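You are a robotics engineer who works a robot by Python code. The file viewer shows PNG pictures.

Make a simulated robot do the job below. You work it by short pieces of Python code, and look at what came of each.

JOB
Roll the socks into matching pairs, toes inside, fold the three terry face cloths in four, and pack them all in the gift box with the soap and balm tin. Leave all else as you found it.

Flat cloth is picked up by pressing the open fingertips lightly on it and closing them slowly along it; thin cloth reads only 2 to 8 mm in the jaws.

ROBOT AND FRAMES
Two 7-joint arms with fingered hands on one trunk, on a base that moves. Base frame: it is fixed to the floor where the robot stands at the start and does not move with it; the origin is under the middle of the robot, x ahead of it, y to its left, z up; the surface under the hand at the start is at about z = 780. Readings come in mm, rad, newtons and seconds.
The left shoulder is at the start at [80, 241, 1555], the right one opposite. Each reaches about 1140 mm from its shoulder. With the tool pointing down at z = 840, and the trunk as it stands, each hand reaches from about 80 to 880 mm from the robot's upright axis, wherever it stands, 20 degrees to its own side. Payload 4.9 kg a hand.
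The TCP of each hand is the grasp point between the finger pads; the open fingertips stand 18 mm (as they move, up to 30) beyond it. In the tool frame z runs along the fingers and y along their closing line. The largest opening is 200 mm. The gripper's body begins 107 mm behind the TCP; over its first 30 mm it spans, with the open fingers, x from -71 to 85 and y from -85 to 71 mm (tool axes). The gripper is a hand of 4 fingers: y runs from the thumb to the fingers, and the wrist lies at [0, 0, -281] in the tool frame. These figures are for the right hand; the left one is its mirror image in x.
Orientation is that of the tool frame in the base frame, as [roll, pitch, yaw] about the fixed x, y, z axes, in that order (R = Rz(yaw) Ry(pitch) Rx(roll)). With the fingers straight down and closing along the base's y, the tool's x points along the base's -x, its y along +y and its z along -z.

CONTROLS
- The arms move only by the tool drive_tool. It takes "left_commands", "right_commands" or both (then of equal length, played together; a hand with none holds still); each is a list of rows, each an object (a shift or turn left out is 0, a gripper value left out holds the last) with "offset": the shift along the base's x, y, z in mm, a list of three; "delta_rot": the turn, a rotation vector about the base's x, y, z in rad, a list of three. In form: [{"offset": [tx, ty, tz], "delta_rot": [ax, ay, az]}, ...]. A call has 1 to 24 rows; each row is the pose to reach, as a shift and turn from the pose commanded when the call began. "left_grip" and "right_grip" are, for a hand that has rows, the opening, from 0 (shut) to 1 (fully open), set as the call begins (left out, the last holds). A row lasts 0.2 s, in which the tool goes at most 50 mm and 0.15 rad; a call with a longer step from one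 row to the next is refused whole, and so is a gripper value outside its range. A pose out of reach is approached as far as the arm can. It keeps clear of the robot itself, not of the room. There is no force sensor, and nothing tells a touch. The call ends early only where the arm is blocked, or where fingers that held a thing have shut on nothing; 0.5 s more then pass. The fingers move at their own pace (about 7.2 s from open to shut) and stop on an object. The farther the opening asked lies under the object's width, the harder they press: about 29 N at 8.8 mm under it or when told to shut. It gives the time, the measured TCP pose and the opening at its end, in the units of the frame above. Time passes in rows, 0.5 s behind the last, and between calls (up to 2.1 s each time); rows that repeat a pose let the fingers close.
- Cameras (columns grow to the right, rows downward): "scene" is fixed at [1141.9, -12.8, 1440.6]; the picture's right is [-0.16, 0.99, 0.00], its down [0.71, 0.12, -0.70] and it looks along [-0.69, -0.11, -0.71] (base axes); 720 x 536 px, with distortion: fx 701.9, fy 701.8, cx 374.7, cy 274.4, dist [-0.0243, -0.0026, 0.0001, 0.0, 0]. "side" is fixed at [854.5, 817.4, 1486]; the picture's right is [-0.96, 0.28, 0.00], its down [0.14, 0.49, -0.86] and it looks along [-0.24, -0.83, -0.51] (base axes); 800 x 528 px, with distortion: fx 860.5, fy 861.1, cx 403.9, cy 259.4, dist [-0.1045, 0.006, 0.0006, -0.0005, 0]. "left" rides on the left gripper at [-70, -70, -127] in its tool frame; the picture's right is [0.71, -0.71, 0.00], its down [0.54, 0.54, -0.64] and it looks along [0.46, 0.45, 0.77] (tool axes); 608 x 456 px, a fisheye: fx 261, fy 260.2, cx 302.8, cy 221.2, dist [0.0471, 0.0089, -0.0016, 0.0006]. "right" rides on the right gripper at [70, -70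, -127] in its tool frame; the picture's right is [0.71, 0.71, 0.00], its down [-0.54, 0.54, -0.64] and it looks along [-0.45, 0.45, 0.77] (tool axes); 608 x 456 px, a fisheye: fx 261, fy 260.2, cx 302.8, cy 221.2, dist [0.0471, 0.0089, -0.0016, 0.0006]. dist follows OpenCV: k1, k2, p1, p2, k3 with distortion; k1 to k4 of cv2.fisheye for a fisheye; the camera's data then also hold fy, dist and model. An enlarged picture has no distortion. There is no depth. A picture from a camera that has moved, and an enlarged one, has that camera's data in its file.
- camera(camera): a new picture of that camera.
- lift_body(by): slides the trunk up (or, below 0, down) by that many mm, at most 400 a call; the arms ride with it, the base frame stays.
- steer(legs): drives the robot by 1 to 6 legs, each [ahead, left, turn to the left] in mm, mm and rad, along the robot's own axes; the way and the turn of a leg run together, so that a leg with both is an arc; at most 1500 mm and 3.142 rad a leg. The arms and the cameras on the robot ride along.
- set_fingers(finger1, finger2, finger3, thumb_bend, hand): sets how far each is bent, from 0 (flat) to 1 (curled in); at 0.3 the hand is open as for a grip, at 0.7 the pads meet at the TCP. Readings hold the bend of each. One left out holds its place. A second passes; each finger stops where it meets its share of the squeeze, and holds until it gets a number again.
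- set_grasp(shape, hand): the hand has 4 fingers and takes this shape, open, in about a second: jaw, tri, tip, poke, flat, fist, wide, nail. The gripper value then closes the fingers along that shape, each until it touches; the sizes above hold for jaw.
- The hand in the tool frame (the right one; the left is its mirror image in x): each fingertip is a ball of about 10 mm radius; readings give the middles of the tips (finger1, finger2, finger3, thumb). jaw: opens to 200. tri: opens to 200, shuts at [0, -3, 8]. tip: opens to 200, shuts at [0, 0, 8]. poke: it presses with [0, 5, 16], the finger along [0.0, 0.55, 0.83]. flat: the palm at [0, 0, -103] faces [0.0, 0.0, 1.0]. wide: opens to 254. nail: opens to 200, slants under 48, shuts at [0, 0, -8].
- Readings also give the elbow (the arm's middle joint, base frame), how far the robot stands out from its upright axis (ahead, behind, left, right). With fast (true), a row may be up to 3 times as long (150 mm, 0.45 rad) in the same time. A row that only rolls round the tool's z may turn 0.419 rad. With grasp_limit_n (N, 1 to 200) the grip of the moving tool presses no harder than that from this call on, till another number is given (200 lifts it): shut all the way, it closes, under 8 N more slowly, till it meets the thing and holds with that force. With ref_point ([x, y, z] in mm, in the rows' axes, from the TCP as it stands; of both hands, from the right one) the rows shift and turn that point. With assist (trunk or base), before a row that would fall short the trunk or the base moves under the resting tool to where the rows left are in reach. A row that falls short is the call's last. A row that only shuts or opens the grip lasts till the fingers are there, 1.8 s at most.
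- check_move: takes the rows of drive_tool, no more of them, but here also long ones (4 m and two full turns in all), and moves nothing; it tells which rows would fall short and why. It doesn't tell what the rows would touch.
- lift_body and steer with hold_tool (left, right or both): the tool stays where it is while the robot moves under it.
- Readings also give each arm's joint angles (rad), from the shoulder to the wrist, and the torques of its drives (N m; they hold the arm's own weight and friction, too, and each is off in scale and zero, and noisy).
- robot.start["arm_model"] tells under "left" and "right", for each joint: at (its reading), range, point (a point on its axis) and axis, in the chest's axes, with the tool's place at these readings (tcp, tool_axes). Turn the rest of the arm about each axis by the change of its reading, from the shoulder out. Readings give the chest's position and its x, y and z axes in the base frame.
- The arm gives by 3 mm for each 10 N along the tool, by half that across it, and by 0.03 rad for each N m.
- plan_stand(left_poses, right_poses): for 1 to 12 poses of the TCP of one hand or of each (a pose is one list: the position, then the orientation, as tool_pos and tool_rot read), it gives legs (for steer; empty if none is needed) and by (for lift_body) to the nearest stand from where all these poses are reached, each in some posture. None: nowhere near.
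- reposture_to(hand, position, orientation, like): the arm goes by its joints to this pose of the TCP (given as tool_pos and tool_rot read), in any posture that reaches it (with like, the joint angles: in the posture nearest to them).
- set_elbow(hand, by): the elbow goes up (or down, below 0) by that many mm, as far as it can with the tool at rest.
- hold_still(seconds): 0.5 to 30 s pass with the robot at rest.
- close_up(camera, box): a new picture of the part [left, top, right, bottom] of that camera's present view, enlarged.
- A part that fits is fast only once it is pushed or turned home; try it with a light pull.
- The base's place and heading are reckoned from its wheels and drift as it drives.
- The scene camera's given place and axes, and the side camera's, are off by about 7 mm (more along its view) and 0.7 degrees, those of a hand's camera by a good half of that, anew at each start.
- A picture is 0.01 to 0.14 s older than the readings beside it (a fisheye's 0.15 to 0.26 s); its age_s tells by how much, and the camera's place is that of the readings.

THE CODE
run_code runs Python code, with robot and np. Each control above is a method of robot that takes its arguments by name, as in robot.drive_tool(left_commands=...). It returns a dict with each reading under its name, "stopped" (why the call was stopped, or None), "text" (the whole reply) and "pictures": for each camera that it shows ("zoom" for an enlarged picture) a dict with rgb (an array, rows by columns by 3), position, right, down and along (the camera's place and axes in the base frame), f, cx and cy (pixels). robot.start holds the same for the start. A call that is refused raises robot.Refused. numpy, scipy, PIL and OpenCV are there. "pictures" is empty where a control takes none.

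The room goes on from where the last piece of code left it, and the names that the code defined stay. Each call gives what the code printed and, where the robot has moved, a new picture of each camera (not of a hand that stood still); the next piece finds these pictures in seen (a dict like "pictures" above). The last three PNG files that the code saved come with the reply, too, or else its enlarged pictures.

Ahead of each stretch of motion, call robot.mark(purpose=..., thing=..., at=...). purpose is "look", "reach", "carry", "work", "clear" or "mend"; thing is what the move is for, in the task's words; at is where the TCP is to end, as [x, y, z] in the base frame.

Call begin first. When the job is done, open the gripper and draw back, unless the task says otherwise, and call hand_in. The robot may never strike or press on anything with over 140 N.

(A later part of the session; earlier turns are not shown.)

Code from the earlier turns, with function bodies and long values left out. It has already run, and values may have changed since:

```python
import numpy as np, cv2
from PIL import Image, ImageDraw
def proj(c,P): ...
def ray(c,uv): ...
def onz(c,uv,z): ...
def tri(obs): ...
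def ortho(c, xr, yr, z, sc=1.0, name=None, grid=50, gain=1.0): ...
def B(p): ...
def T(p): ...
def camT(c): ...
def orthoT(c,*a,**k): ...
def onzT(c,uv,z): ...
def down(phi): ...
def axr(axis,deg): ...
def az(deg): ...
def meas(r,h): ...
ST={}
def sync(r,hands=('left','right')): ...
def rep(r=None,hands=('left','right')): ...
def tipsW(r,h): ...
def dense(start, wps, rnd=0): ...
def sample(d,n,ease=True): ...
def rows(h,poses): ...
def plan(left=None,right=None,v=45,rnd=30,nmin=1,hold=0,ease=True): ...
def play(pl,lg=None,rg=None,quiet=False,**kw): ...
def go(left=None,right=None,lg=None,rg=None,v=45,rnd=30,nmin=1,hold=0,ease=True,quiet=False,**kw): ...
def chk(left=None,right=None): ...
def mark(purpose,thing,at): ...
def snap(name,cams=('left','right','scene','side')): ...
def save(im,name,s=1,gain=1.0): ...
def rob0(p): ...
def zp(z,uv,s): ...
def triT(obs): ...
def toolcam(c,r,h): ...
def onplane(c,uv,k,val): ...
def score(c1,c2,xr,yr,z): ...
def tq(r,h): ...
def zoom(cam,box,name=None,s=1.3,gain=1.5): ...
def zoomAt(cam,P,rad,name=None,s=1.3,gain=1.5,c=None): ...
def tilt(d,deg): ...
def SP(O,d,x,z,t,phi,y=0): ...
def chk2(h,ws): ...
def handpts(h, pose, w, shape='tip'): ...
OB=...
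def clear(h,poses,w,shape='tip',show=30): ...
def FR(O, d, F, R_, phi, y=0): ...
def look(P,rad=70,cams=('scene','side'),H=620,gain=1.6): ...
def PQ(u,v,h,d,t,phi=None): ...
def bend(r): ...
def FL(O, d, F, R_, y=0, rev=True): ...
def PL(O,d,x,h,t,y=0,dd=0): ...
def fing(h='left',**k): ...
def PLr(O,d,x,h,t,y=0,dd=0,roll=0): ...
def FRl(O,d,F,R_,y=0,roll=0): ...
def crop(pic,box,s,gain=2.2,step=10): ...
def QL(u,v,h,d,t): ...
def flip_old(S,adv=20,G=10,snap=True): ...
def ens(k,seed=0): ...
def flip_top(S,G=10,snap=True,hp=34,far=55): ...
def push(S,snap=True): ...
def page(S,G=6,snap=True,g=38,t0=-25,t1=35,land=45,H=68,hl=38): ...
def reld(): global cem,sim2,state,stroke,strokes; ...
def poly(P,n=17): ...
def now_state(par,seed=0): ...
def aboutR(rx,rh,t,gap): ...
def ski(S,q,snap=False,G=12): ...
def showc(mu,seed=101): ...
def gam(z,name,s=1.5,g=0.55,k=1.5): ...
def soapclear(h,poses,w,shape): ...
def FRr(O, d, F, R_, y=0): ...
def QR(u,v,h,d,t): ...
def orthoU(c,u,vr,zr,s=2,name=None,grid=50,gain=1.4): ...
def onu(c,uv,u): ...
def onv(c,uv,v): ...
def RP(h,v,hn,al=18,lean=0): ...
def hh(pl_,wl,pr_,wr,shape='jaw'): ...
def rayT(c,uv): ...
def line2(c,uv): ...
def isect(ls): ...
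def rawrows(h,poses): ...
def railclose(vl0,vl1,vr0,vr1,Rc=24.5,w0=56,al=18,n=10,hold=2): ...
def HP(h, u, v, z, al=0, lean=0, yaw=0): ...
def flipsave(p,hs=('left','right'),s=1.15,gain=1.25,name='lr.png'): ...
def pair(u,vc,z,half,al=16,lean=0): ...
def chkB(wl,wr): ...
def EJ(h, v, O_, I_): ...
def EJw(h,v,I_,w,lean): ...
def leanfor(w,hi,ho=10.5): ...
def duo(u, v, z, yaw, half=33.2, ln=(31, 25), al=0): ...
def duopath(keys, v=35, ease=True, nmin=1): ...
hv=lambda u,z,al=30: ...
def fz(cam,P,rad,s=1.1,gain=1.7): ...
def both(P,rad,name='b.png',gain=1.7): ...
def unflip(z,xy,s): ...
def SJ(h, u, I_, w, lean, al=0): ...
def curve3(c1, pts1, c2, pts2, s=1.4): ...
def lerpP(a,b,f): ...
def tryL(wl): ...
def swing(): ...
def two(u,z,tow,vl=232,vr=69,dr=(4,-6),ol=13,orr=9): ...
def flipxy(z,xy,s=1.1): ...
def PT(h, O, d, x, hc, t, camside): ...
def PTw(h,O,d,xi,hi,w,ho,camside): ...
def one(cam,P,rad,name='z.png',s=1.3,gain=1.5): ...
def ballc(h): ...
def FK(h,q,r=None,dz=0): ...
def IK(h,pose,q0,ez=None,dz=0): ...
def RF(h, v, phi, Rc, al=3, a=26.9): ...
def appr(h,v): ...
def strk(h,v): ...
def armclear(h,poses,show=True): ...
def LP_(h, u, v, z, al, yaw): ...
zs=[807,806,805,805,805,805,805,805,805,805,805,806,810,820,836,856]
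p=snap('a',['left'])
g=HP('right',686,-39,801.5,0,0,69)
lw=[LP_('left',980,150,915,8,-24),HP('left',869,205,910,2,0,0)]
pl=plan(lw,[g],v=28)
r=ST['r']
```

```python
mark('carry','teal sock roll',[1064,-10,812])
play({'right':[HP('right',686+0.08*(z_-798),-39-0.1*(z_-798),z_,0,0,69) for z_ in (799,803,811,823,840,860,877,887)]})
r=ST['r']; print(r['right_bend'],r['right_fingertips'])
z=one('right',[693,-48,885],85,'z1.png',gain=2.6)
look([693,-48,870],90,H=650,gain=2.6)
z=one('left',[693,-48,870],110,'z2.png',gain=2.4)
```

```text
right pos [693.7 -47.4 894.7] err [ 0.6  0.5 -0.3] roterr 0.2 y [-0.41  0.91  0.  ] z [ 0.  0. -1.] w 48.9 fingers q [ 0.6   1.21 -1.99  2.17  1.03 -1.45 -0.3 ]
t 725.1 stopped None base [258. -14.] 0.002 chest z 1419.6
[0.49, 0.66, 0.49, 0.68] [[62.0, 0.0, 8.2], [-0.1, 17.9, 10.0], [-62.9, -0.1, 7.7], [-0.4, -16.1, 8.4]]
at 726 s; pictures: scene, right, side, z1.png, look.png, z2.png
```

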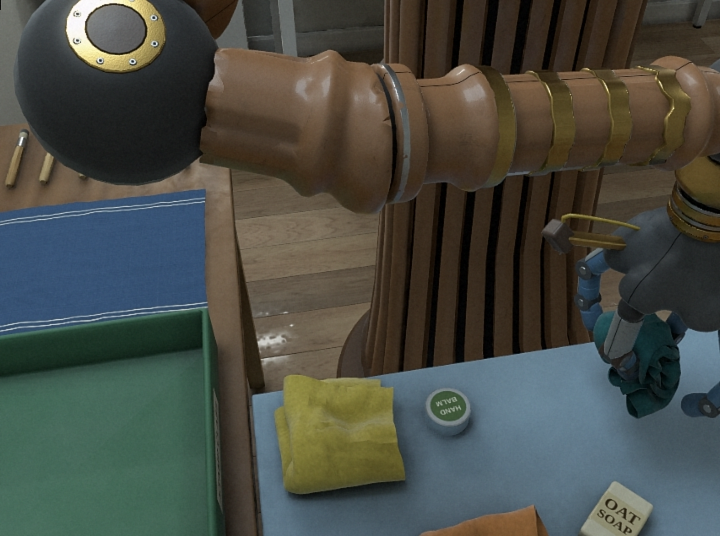

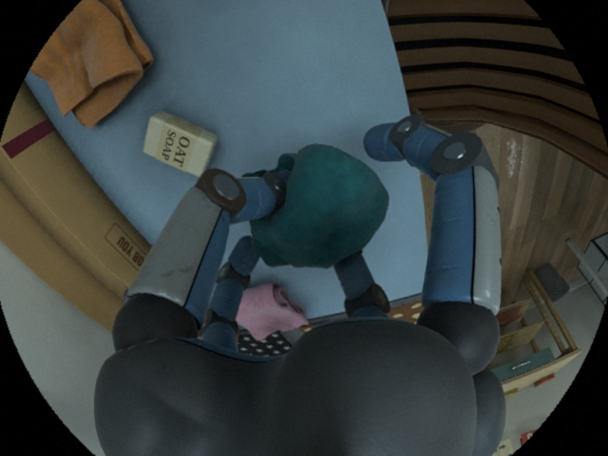

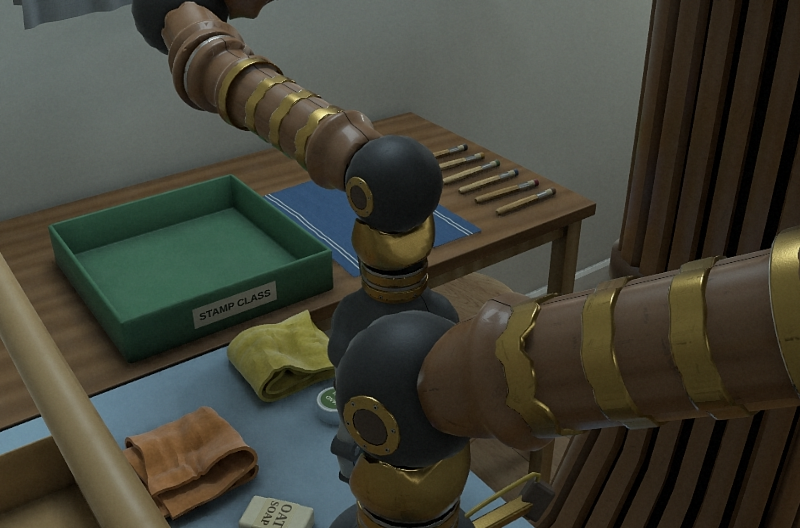

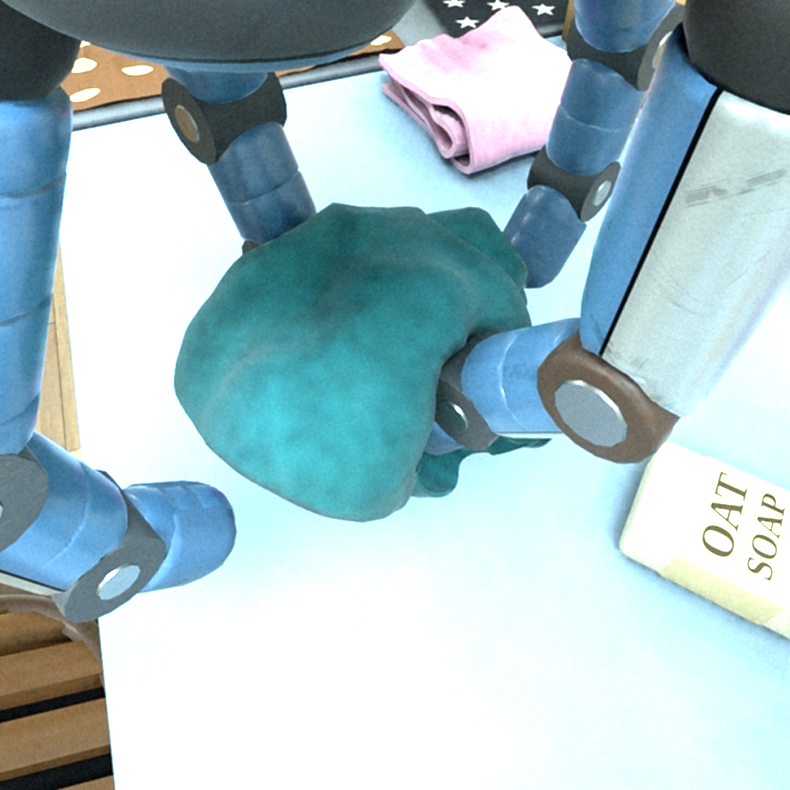

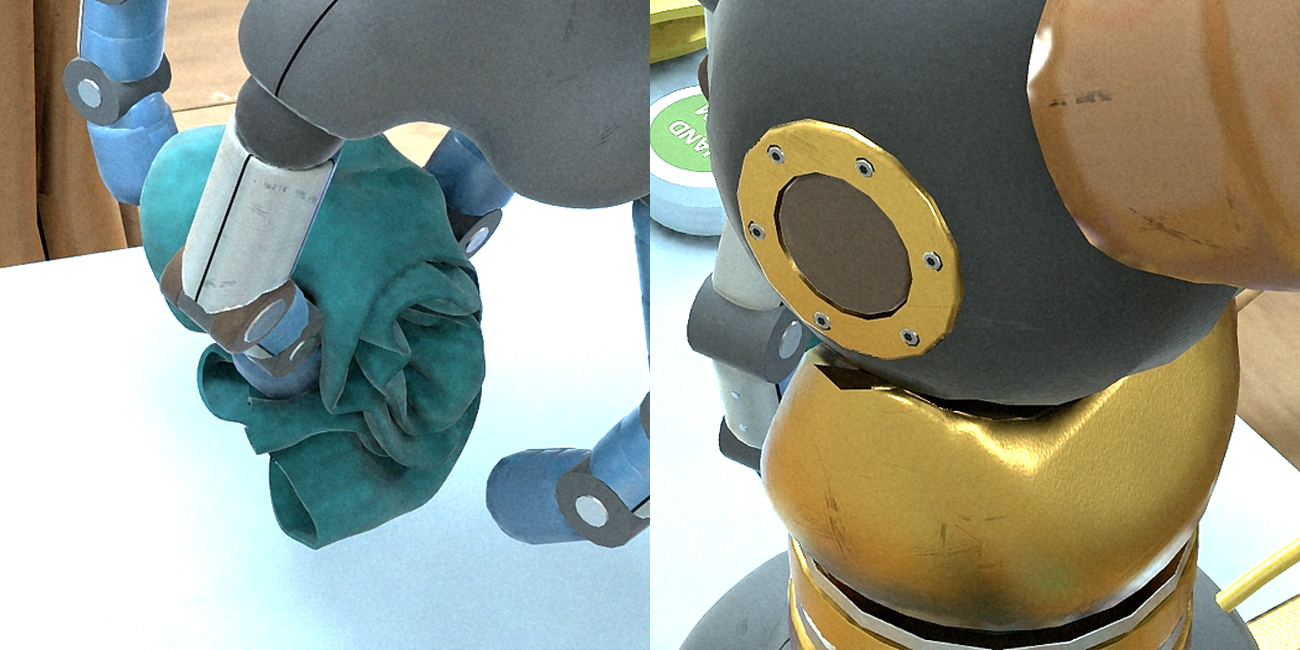

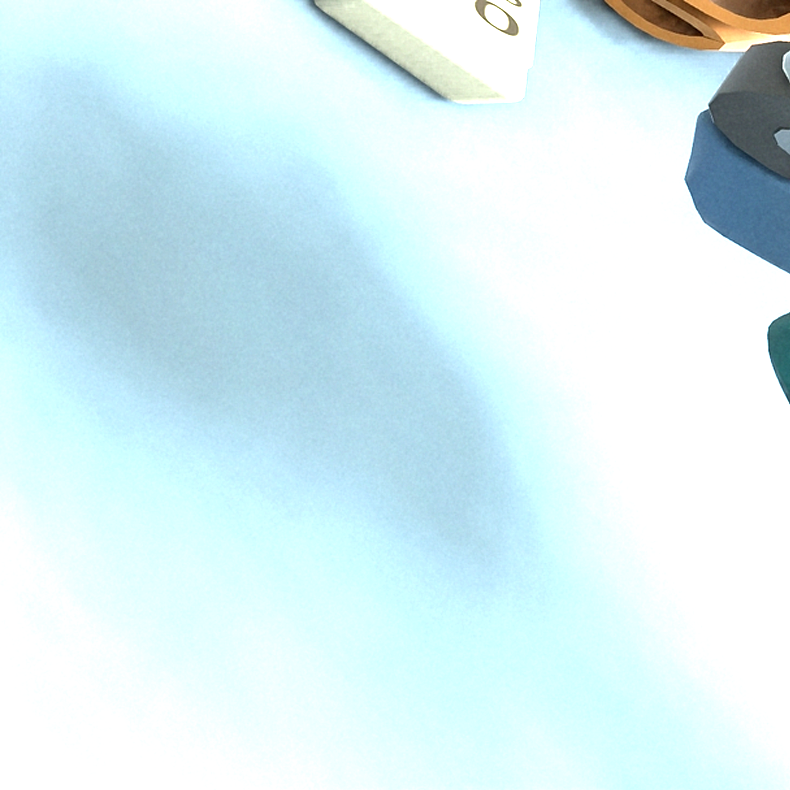

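```python
wr=[LP_('right',830,-45,915,6,64),LP_('right',985,-40,918,10,58),LP_('right',1055,-36,902,7,56),LP_('right',1064,-33,868,1,56),LP_('right',1064,-28,828,0,56),LP_('right',1064,-17,811,0,56),LP_('right',1064,-9,805,0,56)]
pl1=plan(None,wr[:4],v=38,ease=True)
clear('right',pl1['right']+wr[4:],104,'jaw'); armclear('right',pl1['right'][::2]+wr[3:]); chk2('right',pl1['right']+wr[4:]); print(min(hh(ST['left'],70,b,104) for b in pl1['right']+wr[4:]))
```

```text
clear {'boxF': (6.4, 14, 0), 'boxB': (5.5, 14, 2), 'rod': (18.2, 9, 4), 'purpleB': (-12.9, 14, 1), 'table': (14.5, 14, 0)}
right arm-rail/wall (36.0, 5) ik 0 [ 0.05  1.17 -1.64  0.73  1.34 -1.23 -1.03]
right ['every row is in reach']
90.2
at 728 s; pictures: scene, side
```

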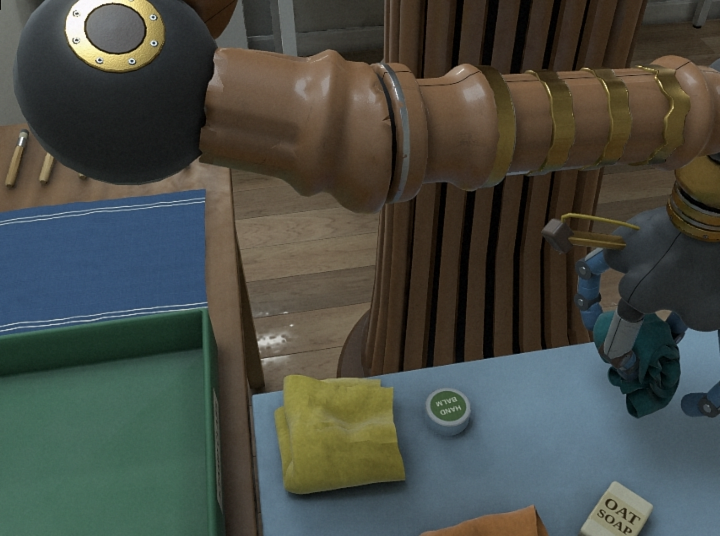

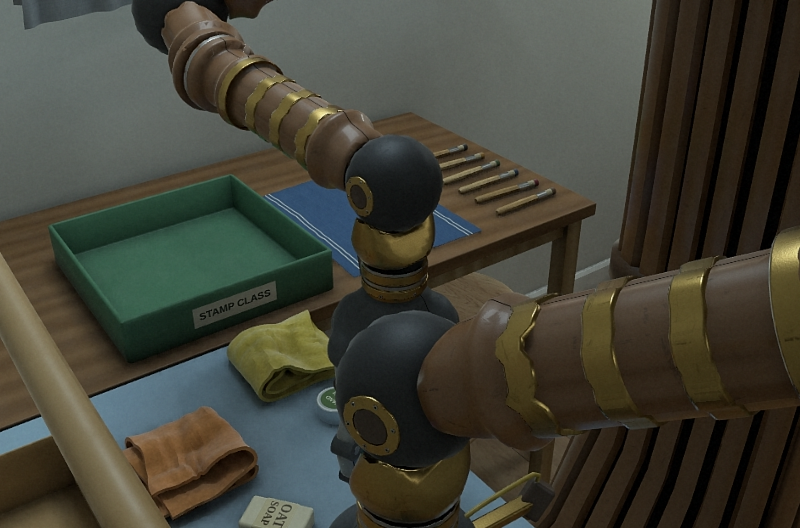

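```python
go(None,wr[:3],v=40)
p=snap('a',['right']); flipsave(p,('right',),gain=1.6,s=1.4)
a=orthoT(p['right'],(930,1220),(-320,160),862,2.2,None,25,1.5); b=orthoT(p['right'],(930,1220),(-320,160),784,2.2,None,25,1.5)
Image.fromarray(np.concatenate([a,b],0)).save('o.png')
```

```text
right pos [1054.1  -35.5  909.4] err [ 0.   0.5 -0.5] roterr 0.3 y [-0.19  0.98 -0.02] z [ 0.12  0.   -0.99] w 48.9 fingers q [ 0.31  1.28 -1.7   1.25  1.23 -1.29 -0.76]
t 732.7 stopped None base [258. -14.] 0.002 chest z 1420.0
at 733 s; pictures: scene, right, side, lr.png, o.png
```

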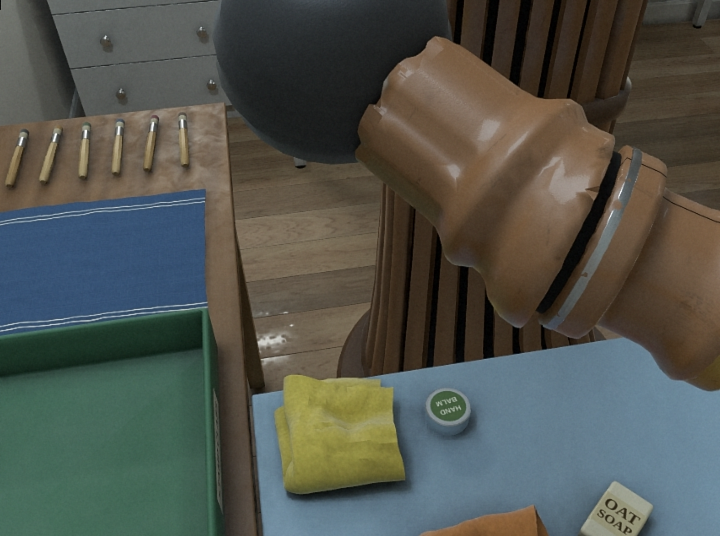

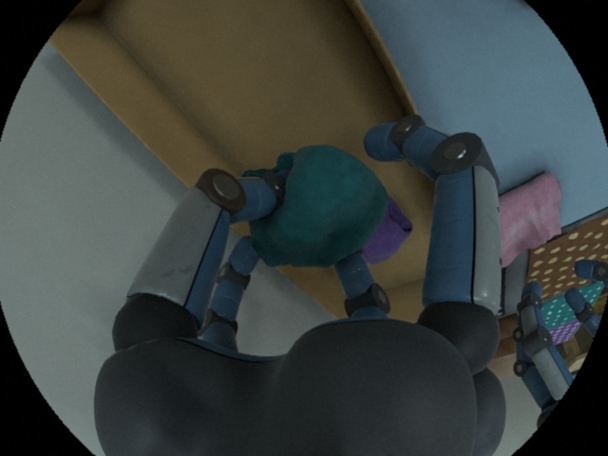

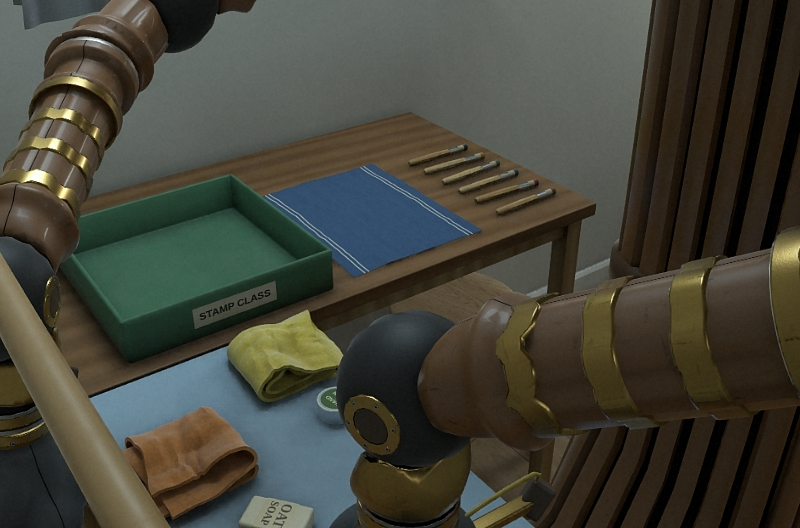

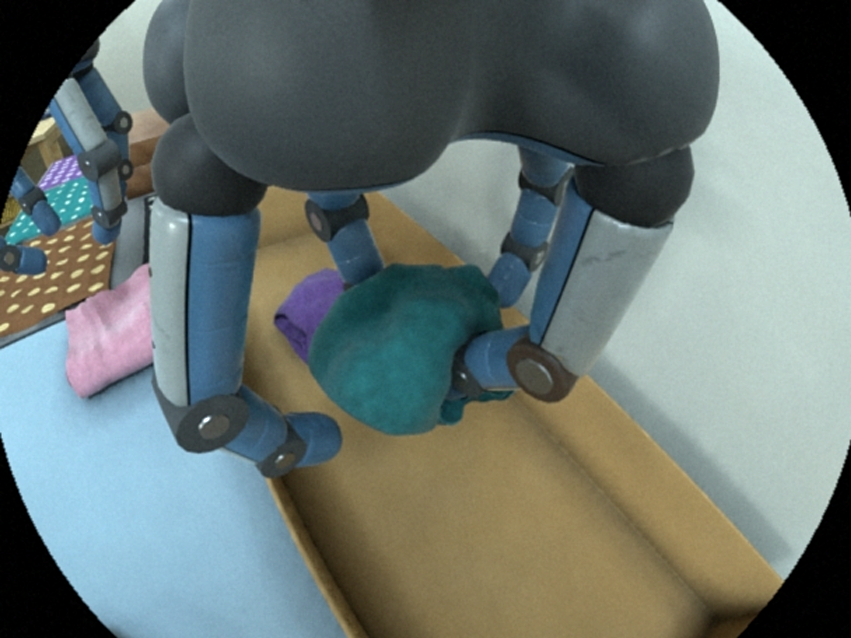

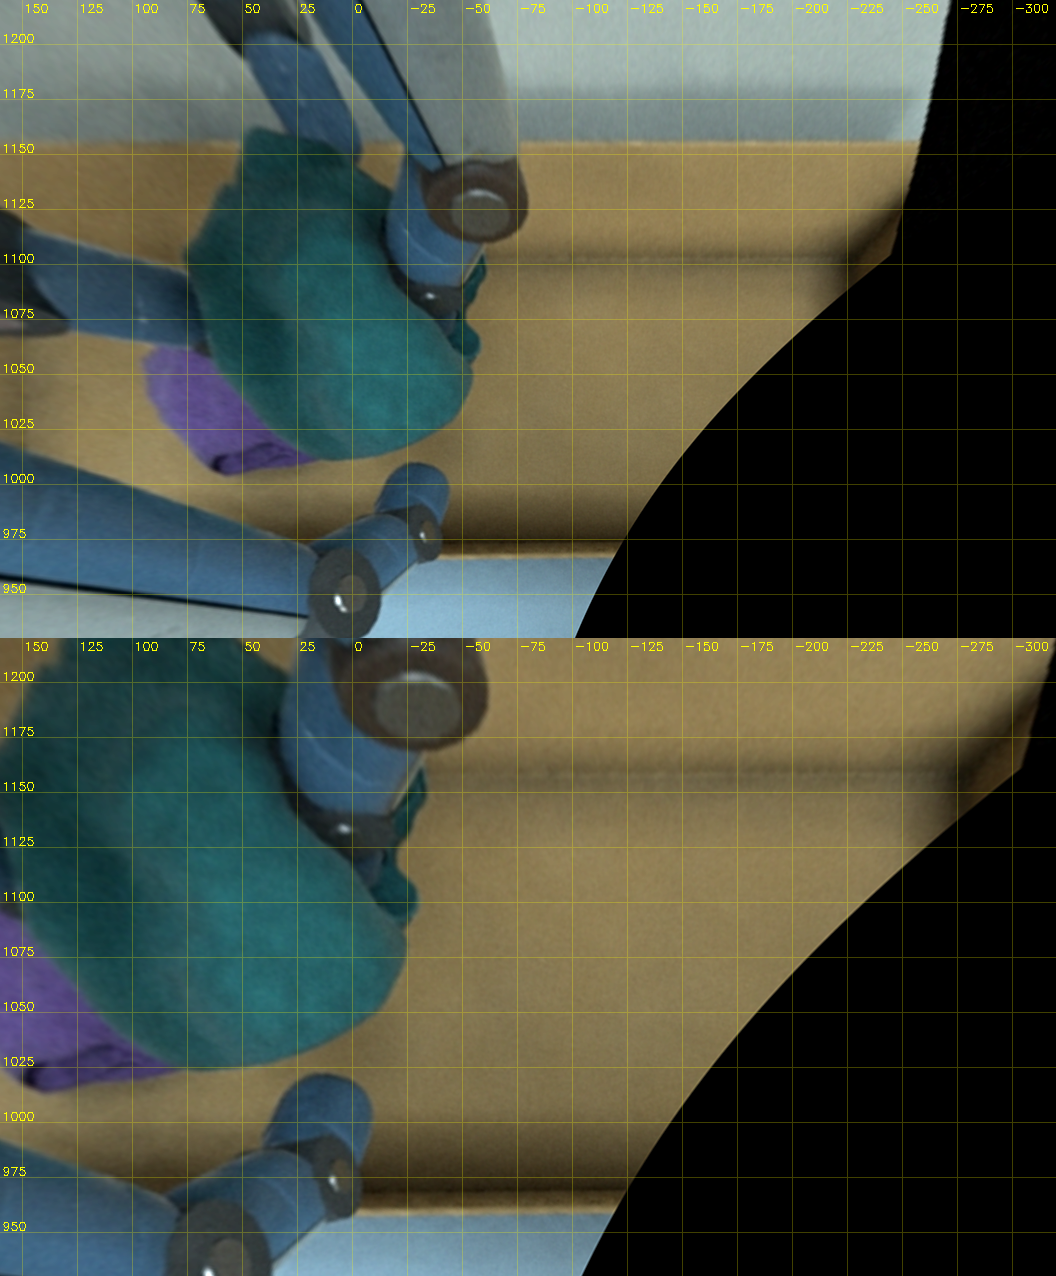

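```python
wr2=[LP_('right',1064.5,-33,868,1,56),LP_('right',1064.5,-28,828,0,56),LP_('right',1064.5,-16,811,0,56),LP_('right',1064.5,-6,804,0,56)]
go(None,wr2,v=16,rnd=12)
mark('clear','teal sock roll',[1050,-25,908])
rows_=[(-6,803),(-6,803),(-6,803),(-7,803),(-7,803),(-8,803),(-9,803),(-10,803),(-11,803),(-12,803),(-13,804),(-14,807),(-14,814),(-14,826),(-14,842),(-15,860)]
play({'right':[LP_('right',1064.5,v_,z_,0,56) for v_,z_ in rows_]+[LP_('right',1063,-17,879,2,56),LP_('right',1058,-20,895,5,55),LP_('right',1052,-24,902,7,54)]},rg=0.47,grasp_limit_n=10)
z=one('right',[1064,0,805],85,'z1.png',gain=2.8)
p=snap('a',['right']); orthoT(p['right'],(980,1150),(-80,170),808,4,'o.png',25,2.6);
```

```text
right pos [1064.8   -4.9  811.8] err [ 0.3  1.1 -0.2] roterr 0.3 y [-0.2   0.98 -0.  ] z [ 0. -0. -1.] w 48.9 fingers q [ 0.07  1.16 -1.62  0.77  1.3  -1.24 -1.  ]
t 735.5 stopped None base [258. -14.] 0.002 chest z 1420.0
right pos [1050.8  -23.4  909.6] err [-0.2  0.6 -0.3] roterr 0.4 y [-0.16  0.99 -0.02] z [ 0.12 -0.   -0.99] w 93.2 jaw q [ 0.29  1.28 -1.7   1.25  1.22 -1.3  -0.7 ]
t 739.8 stopped None base [258. -14.] 0.002 chest z 1418.8
at 740 s; pictures: scene, right, side, z1.png, o.png
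```

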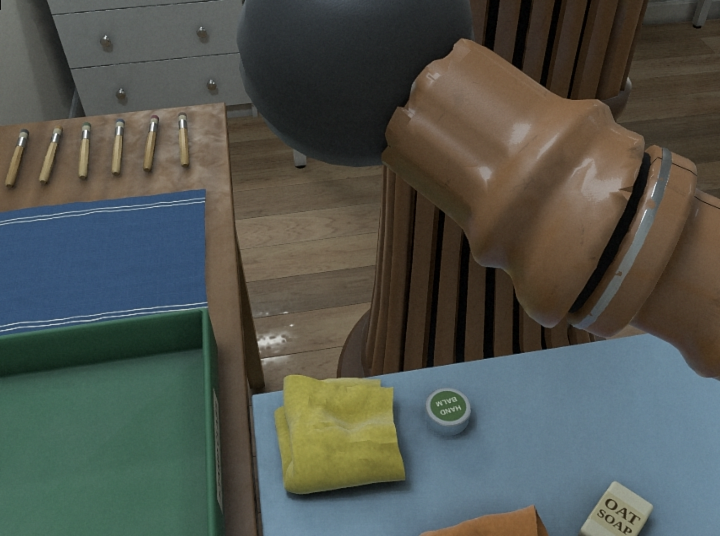

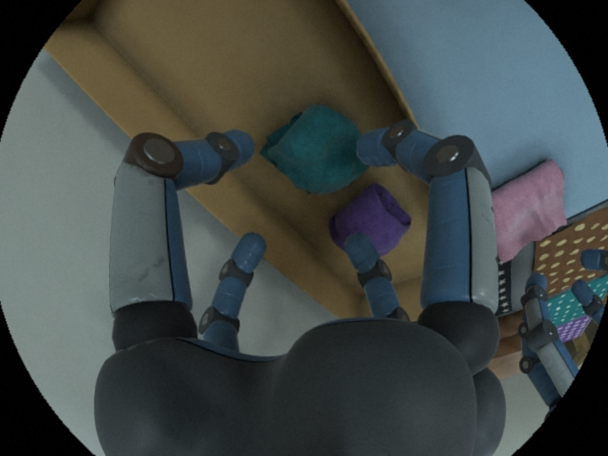

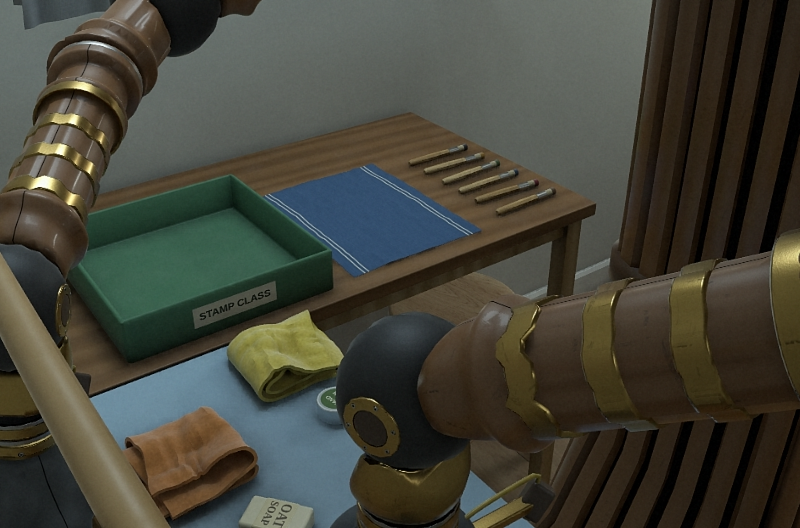

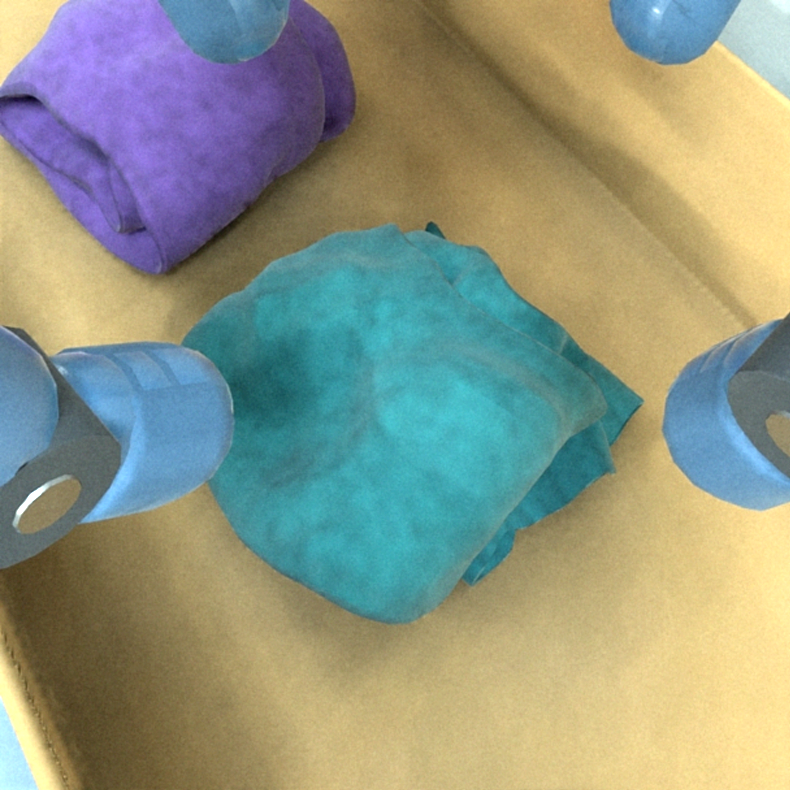

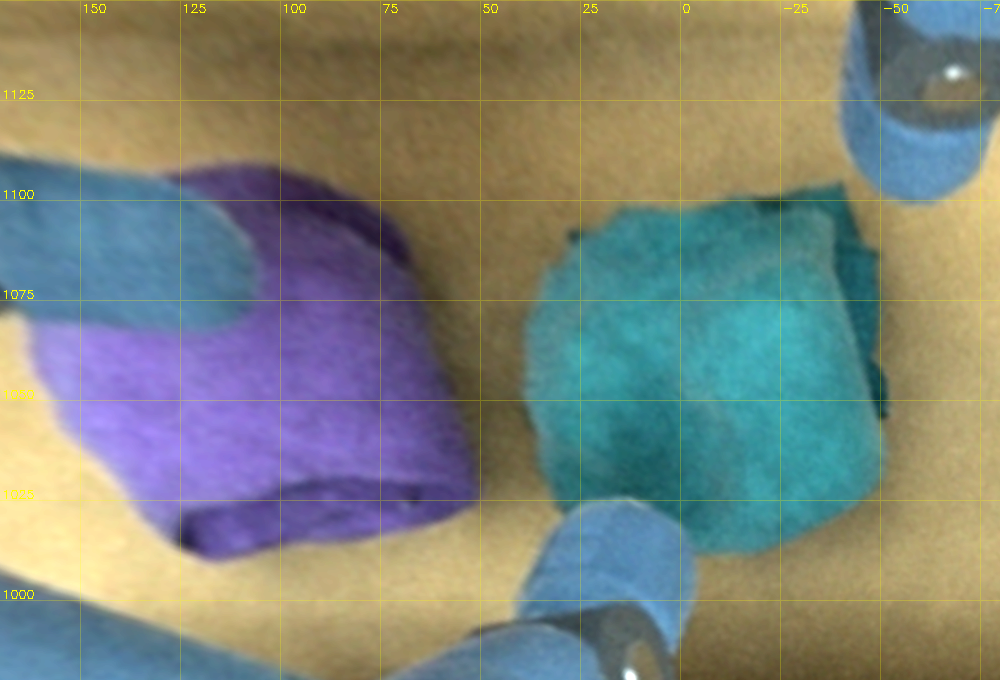

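```python
OB['tealB']=([1012,-52,780],[1103,39,834]); OB['boxR']=([963,-283,780],[1170,-277,858]); OB['boxF']=([963,-283,780],[968,278,858]); OB['boxL']=([963,272,780],[1170,278,858]); OB['boxB']=([1160,-283,780],[1200,278,858])
p=snap('a',['left']); orthoT(p['left'],(780,960),(110,290),797,4,'o.png',25,1.3);
one('left',[869,170,795],90,'z1.png',gain=1.4);
```

```text
at 740 s; pictures: o.png, z1.png
```

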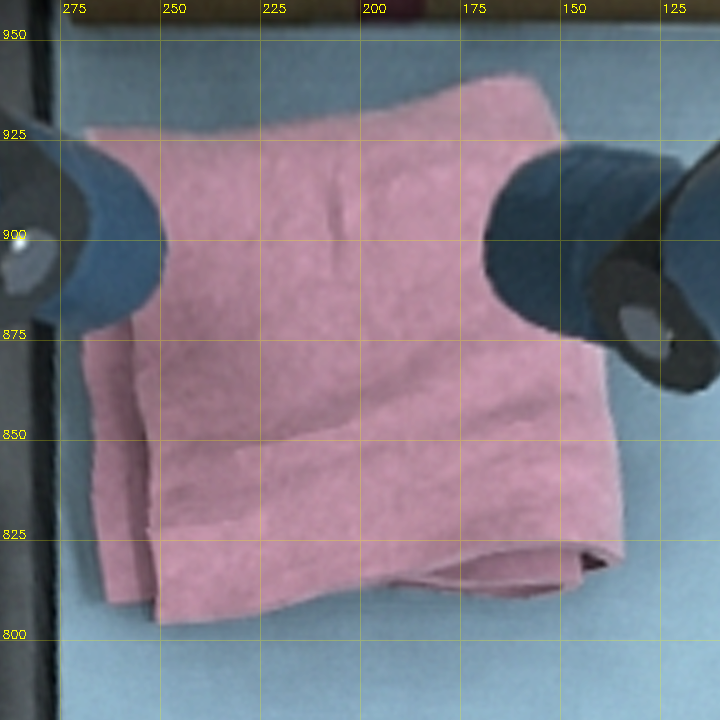

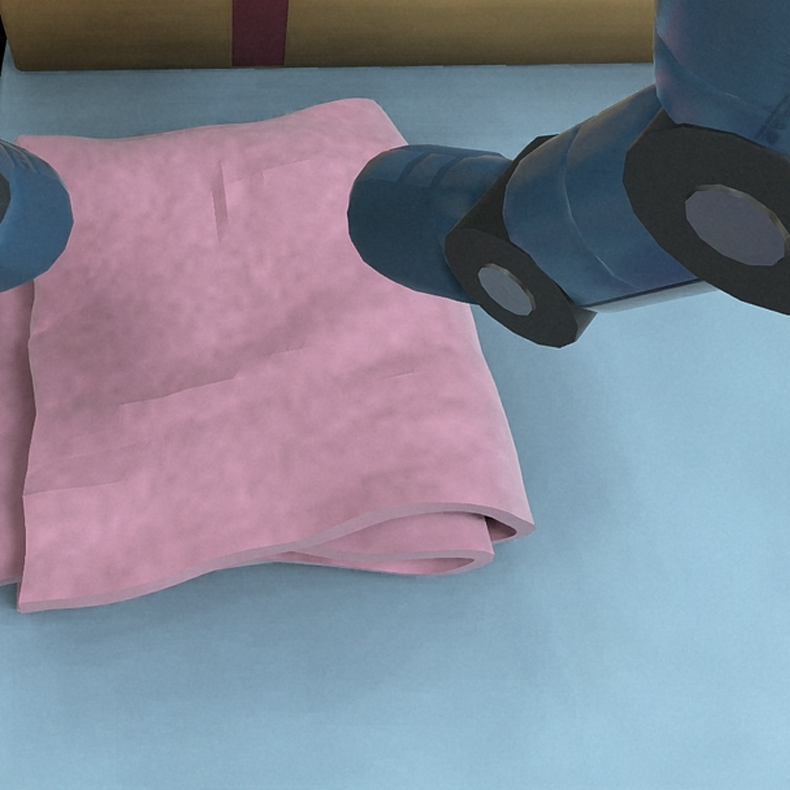

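```python
O=(876,139.5); d=96; cs=90
def SC(h,O,d,xi,hi,w,t,cs):
    a=(w/2+10)/2**.5
    return PT(h,O,d,xi-a*np.cos(np.radians(t)),hi-a*np.sin(np.radians(t)),-t,cs)
l0=PTw('left',O,d,49,31,66,12,cs)
CL_=[(62,28,16.5),(56,27,17.5),(50,26.5,18.5),(45,26,20),(39,26,22),(34,26,24),(28,26,26),(23,26,27),(18,26,27),(15,26,27),(15,26,27),(15,26,27)]
Lc=[SC('left',O,d,50,hi,w,t,cs) for w,hi,t in CL_]
print([round(hi-2*(w/2+10)/2**.5*np.sin(np.radians(t)),1) for w,hi,t in CL_])
lw=[(l0[0]+[0,-5,45],l0[1]),l0]
rw=[LP_('right',960,-130,918,8,35),HP('right',853,-275,905,0,6,0)]
pl=plan(lw,rw,v=36); OBs=dict(OB); OB.pop('pink'); clear('left',pl['left'],66,'jaw'); clear('right',pl['right'],90,'jaw'); print(min(hh(a,66,b,90) for a,b in zip(pl['left'],pl['right'])))
chkB(pl['left']+Lc[-1:],pl['right']+pl['right'][-1:]); armclear('right',pl['right'][::2])
```

```text
[np.float64(11.5), np.float64(10.8), np.float64(10.8), np.float64(10.3), np.float64(10.4), np.float64(10.5), np.float64(11.1), np.float64(12.2), np.float64(13.8), np.float64(14.8), np.float64(14.8), np.float64(14.8)]
clear {'boxF': (15.8, 10, 1), 'table': (1.5, 10, 1)}
clear {'rod': (17.9, 0, 4)}
122.9
['every row is in reach']
right arm-rail/wall (31.7, 0) ik 0 [ 1.09  1.17 -1.79  1.91  1.18 -1.43  0.09]
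at 740 s; pictures: scene, side
```

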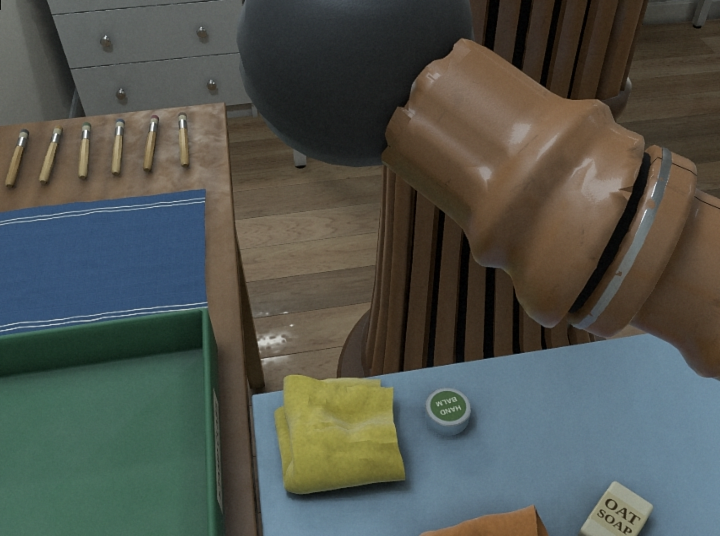

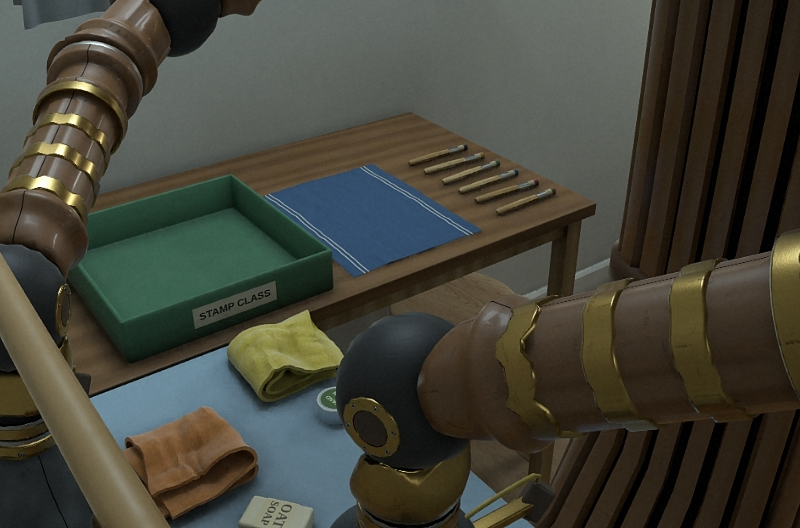

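```python
mark('reach','pink face cloth',l0[0])
play(pl,lg=0.33,rg=0.35)
one('left',[872,165,797],85,'z1.png',gain=1.5)
one('right',[853,-260,800],95,'z2.png',gain=1.5);
```

```text
left pos [874.  156.2 808.9] err [-0.2 -0.9 -0.2] roterr 0.3 y [ 0.77 -0.59 -0.23] z [-0.03  0.32 -0.95] w 65.7 jaw q [ 0.4   1.44 -2.25  1.6   1.33 -1.22  0.65]
right pos [ 853.4 -275.6  913.1] err [0.4 0.3 0.1] roterr 0.3 y [0.71 0.7  0.07] z [ 0.    0.1  -0.99] w 71.0 jaw q [ 1.09  1.18 -1.8   1.93  1.18 -1.43  0.11]
t 743.4 stopped None base [258. -14.] 0.002 chest z 1419.6
at 743 s; pictures: scene, right, left, side, z1.png, z2.png
```

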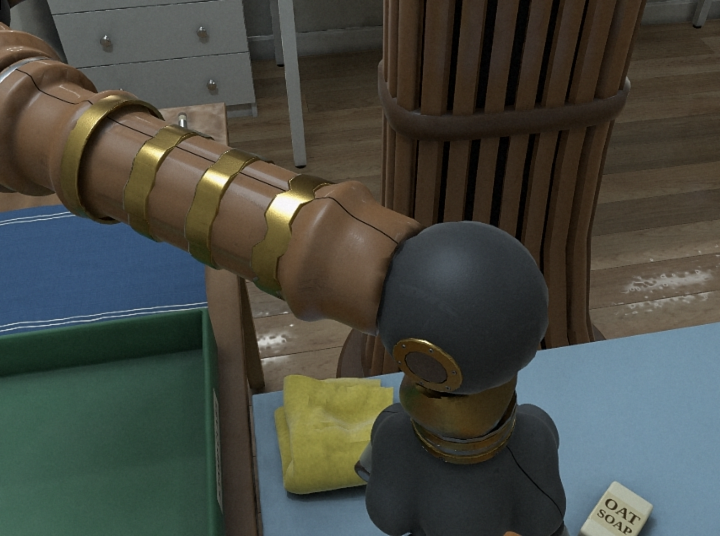

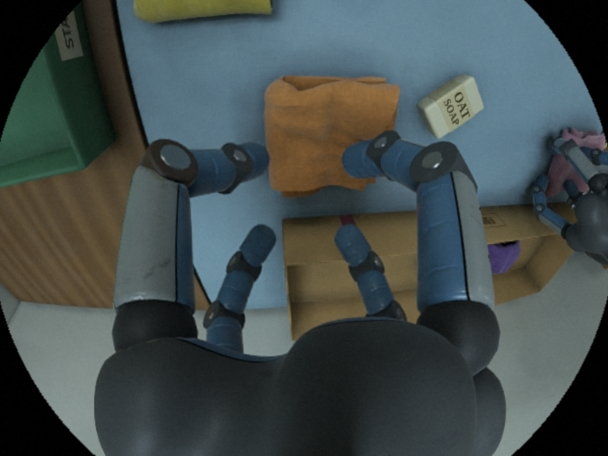

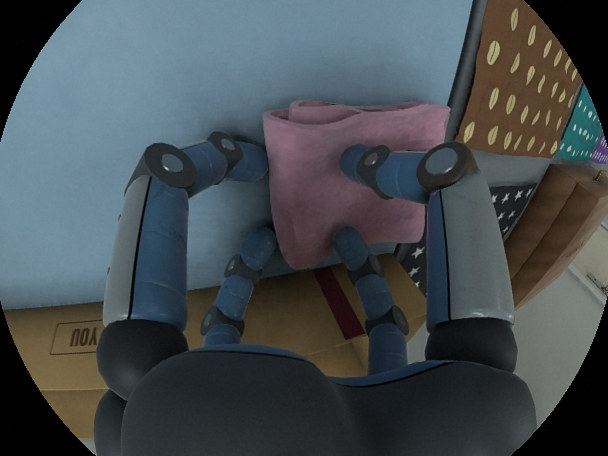

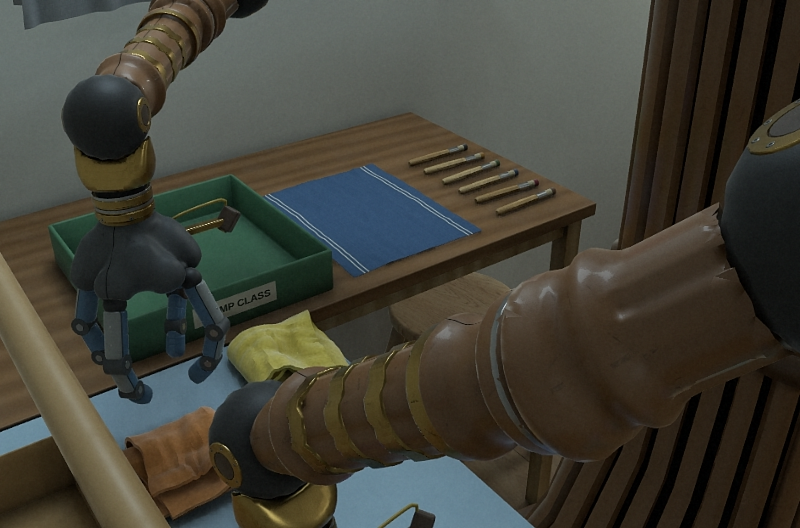

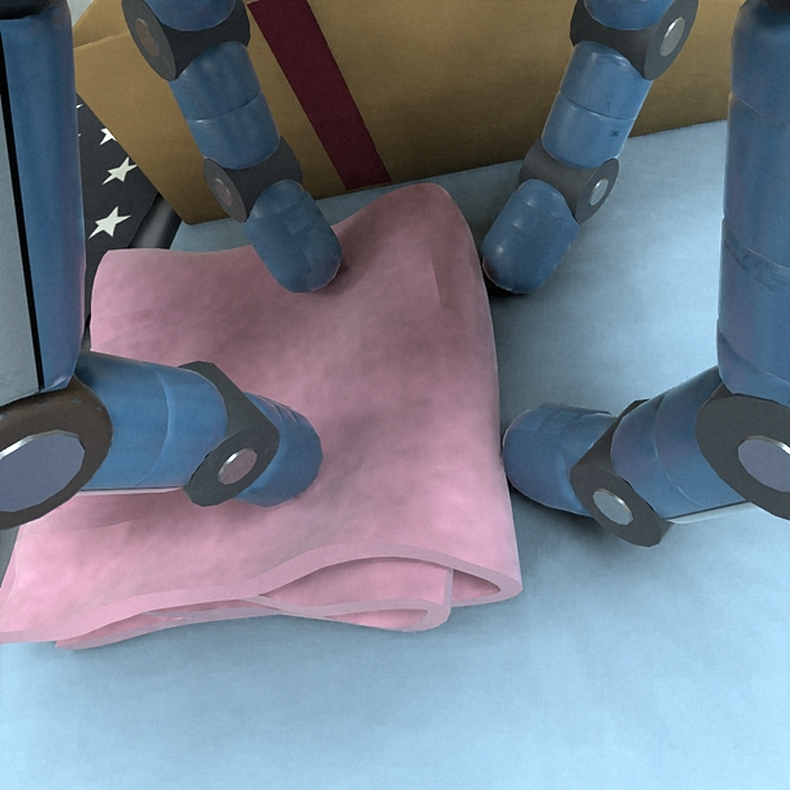

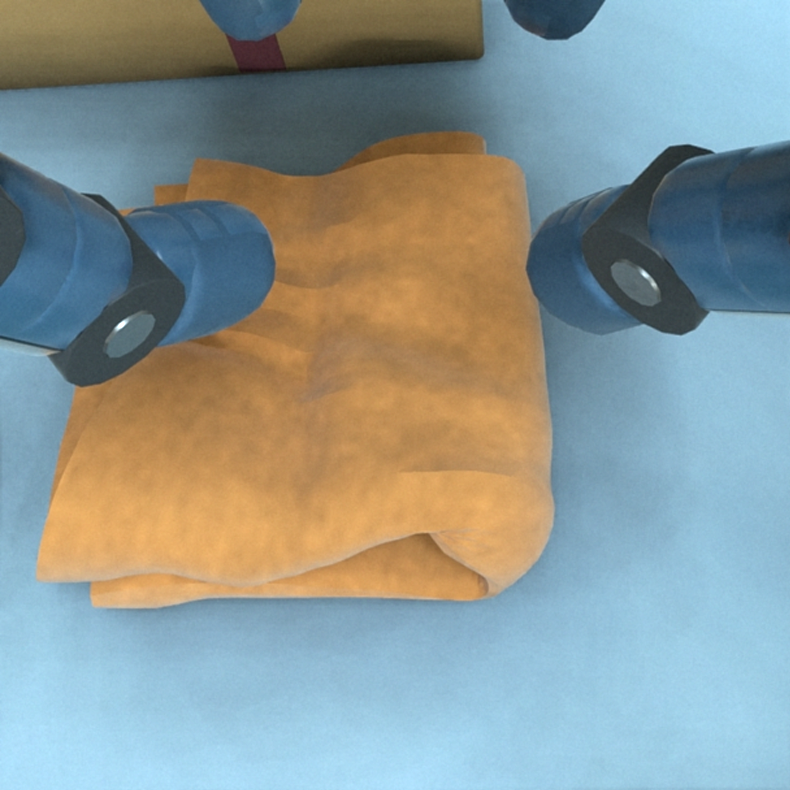

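```python
mark('carry','pink face cloth',[1063,204,812])
play({'left':Lc},lg=0,grasp_limit_n=10)
one('left',[872,175,800],85,'z1.png',gain=1.5)
go([PT('left',O,d,40,50,-28,cs),PT('left',O,d,42,110,-30,cs)],None,v=16)
one('left',[872,200,850],110,'z2.png',gain=1.5)
one('right',[872,200,850],110,'z3.png',gain=1.5);
```

```text
left pos [872.  174.2 808.4] err [-0.3 -0.4  0.9] roterr 0.5 y [ 0.77 -0.55 -0.33] z [-0.05  0.46 -0.89] w 14.3 jaw q [ 0.36  1.4  -2.23  1.54  1.31 -1.38  0.65]
t 746.1 stopped None base [258. -14.] 0.002 chest z 1420.0
left pos [872.8 177.5 896.2] err [ 0.8  0.2 -0.7] roterr 0.1 y [ 0.77 -0.54 -0.36] z [-0.05  0.5  -0.87] w 14.0 jaw q [ 0.38  1.54 -2.18  1.67  1.39 -1.49  0.68]
t 748.6 stopped None base [258. -14.] 0.002 chest z 1418.4
at 749 s; pictures: scene, left, side, z1.png, z2.png, z3.png
```

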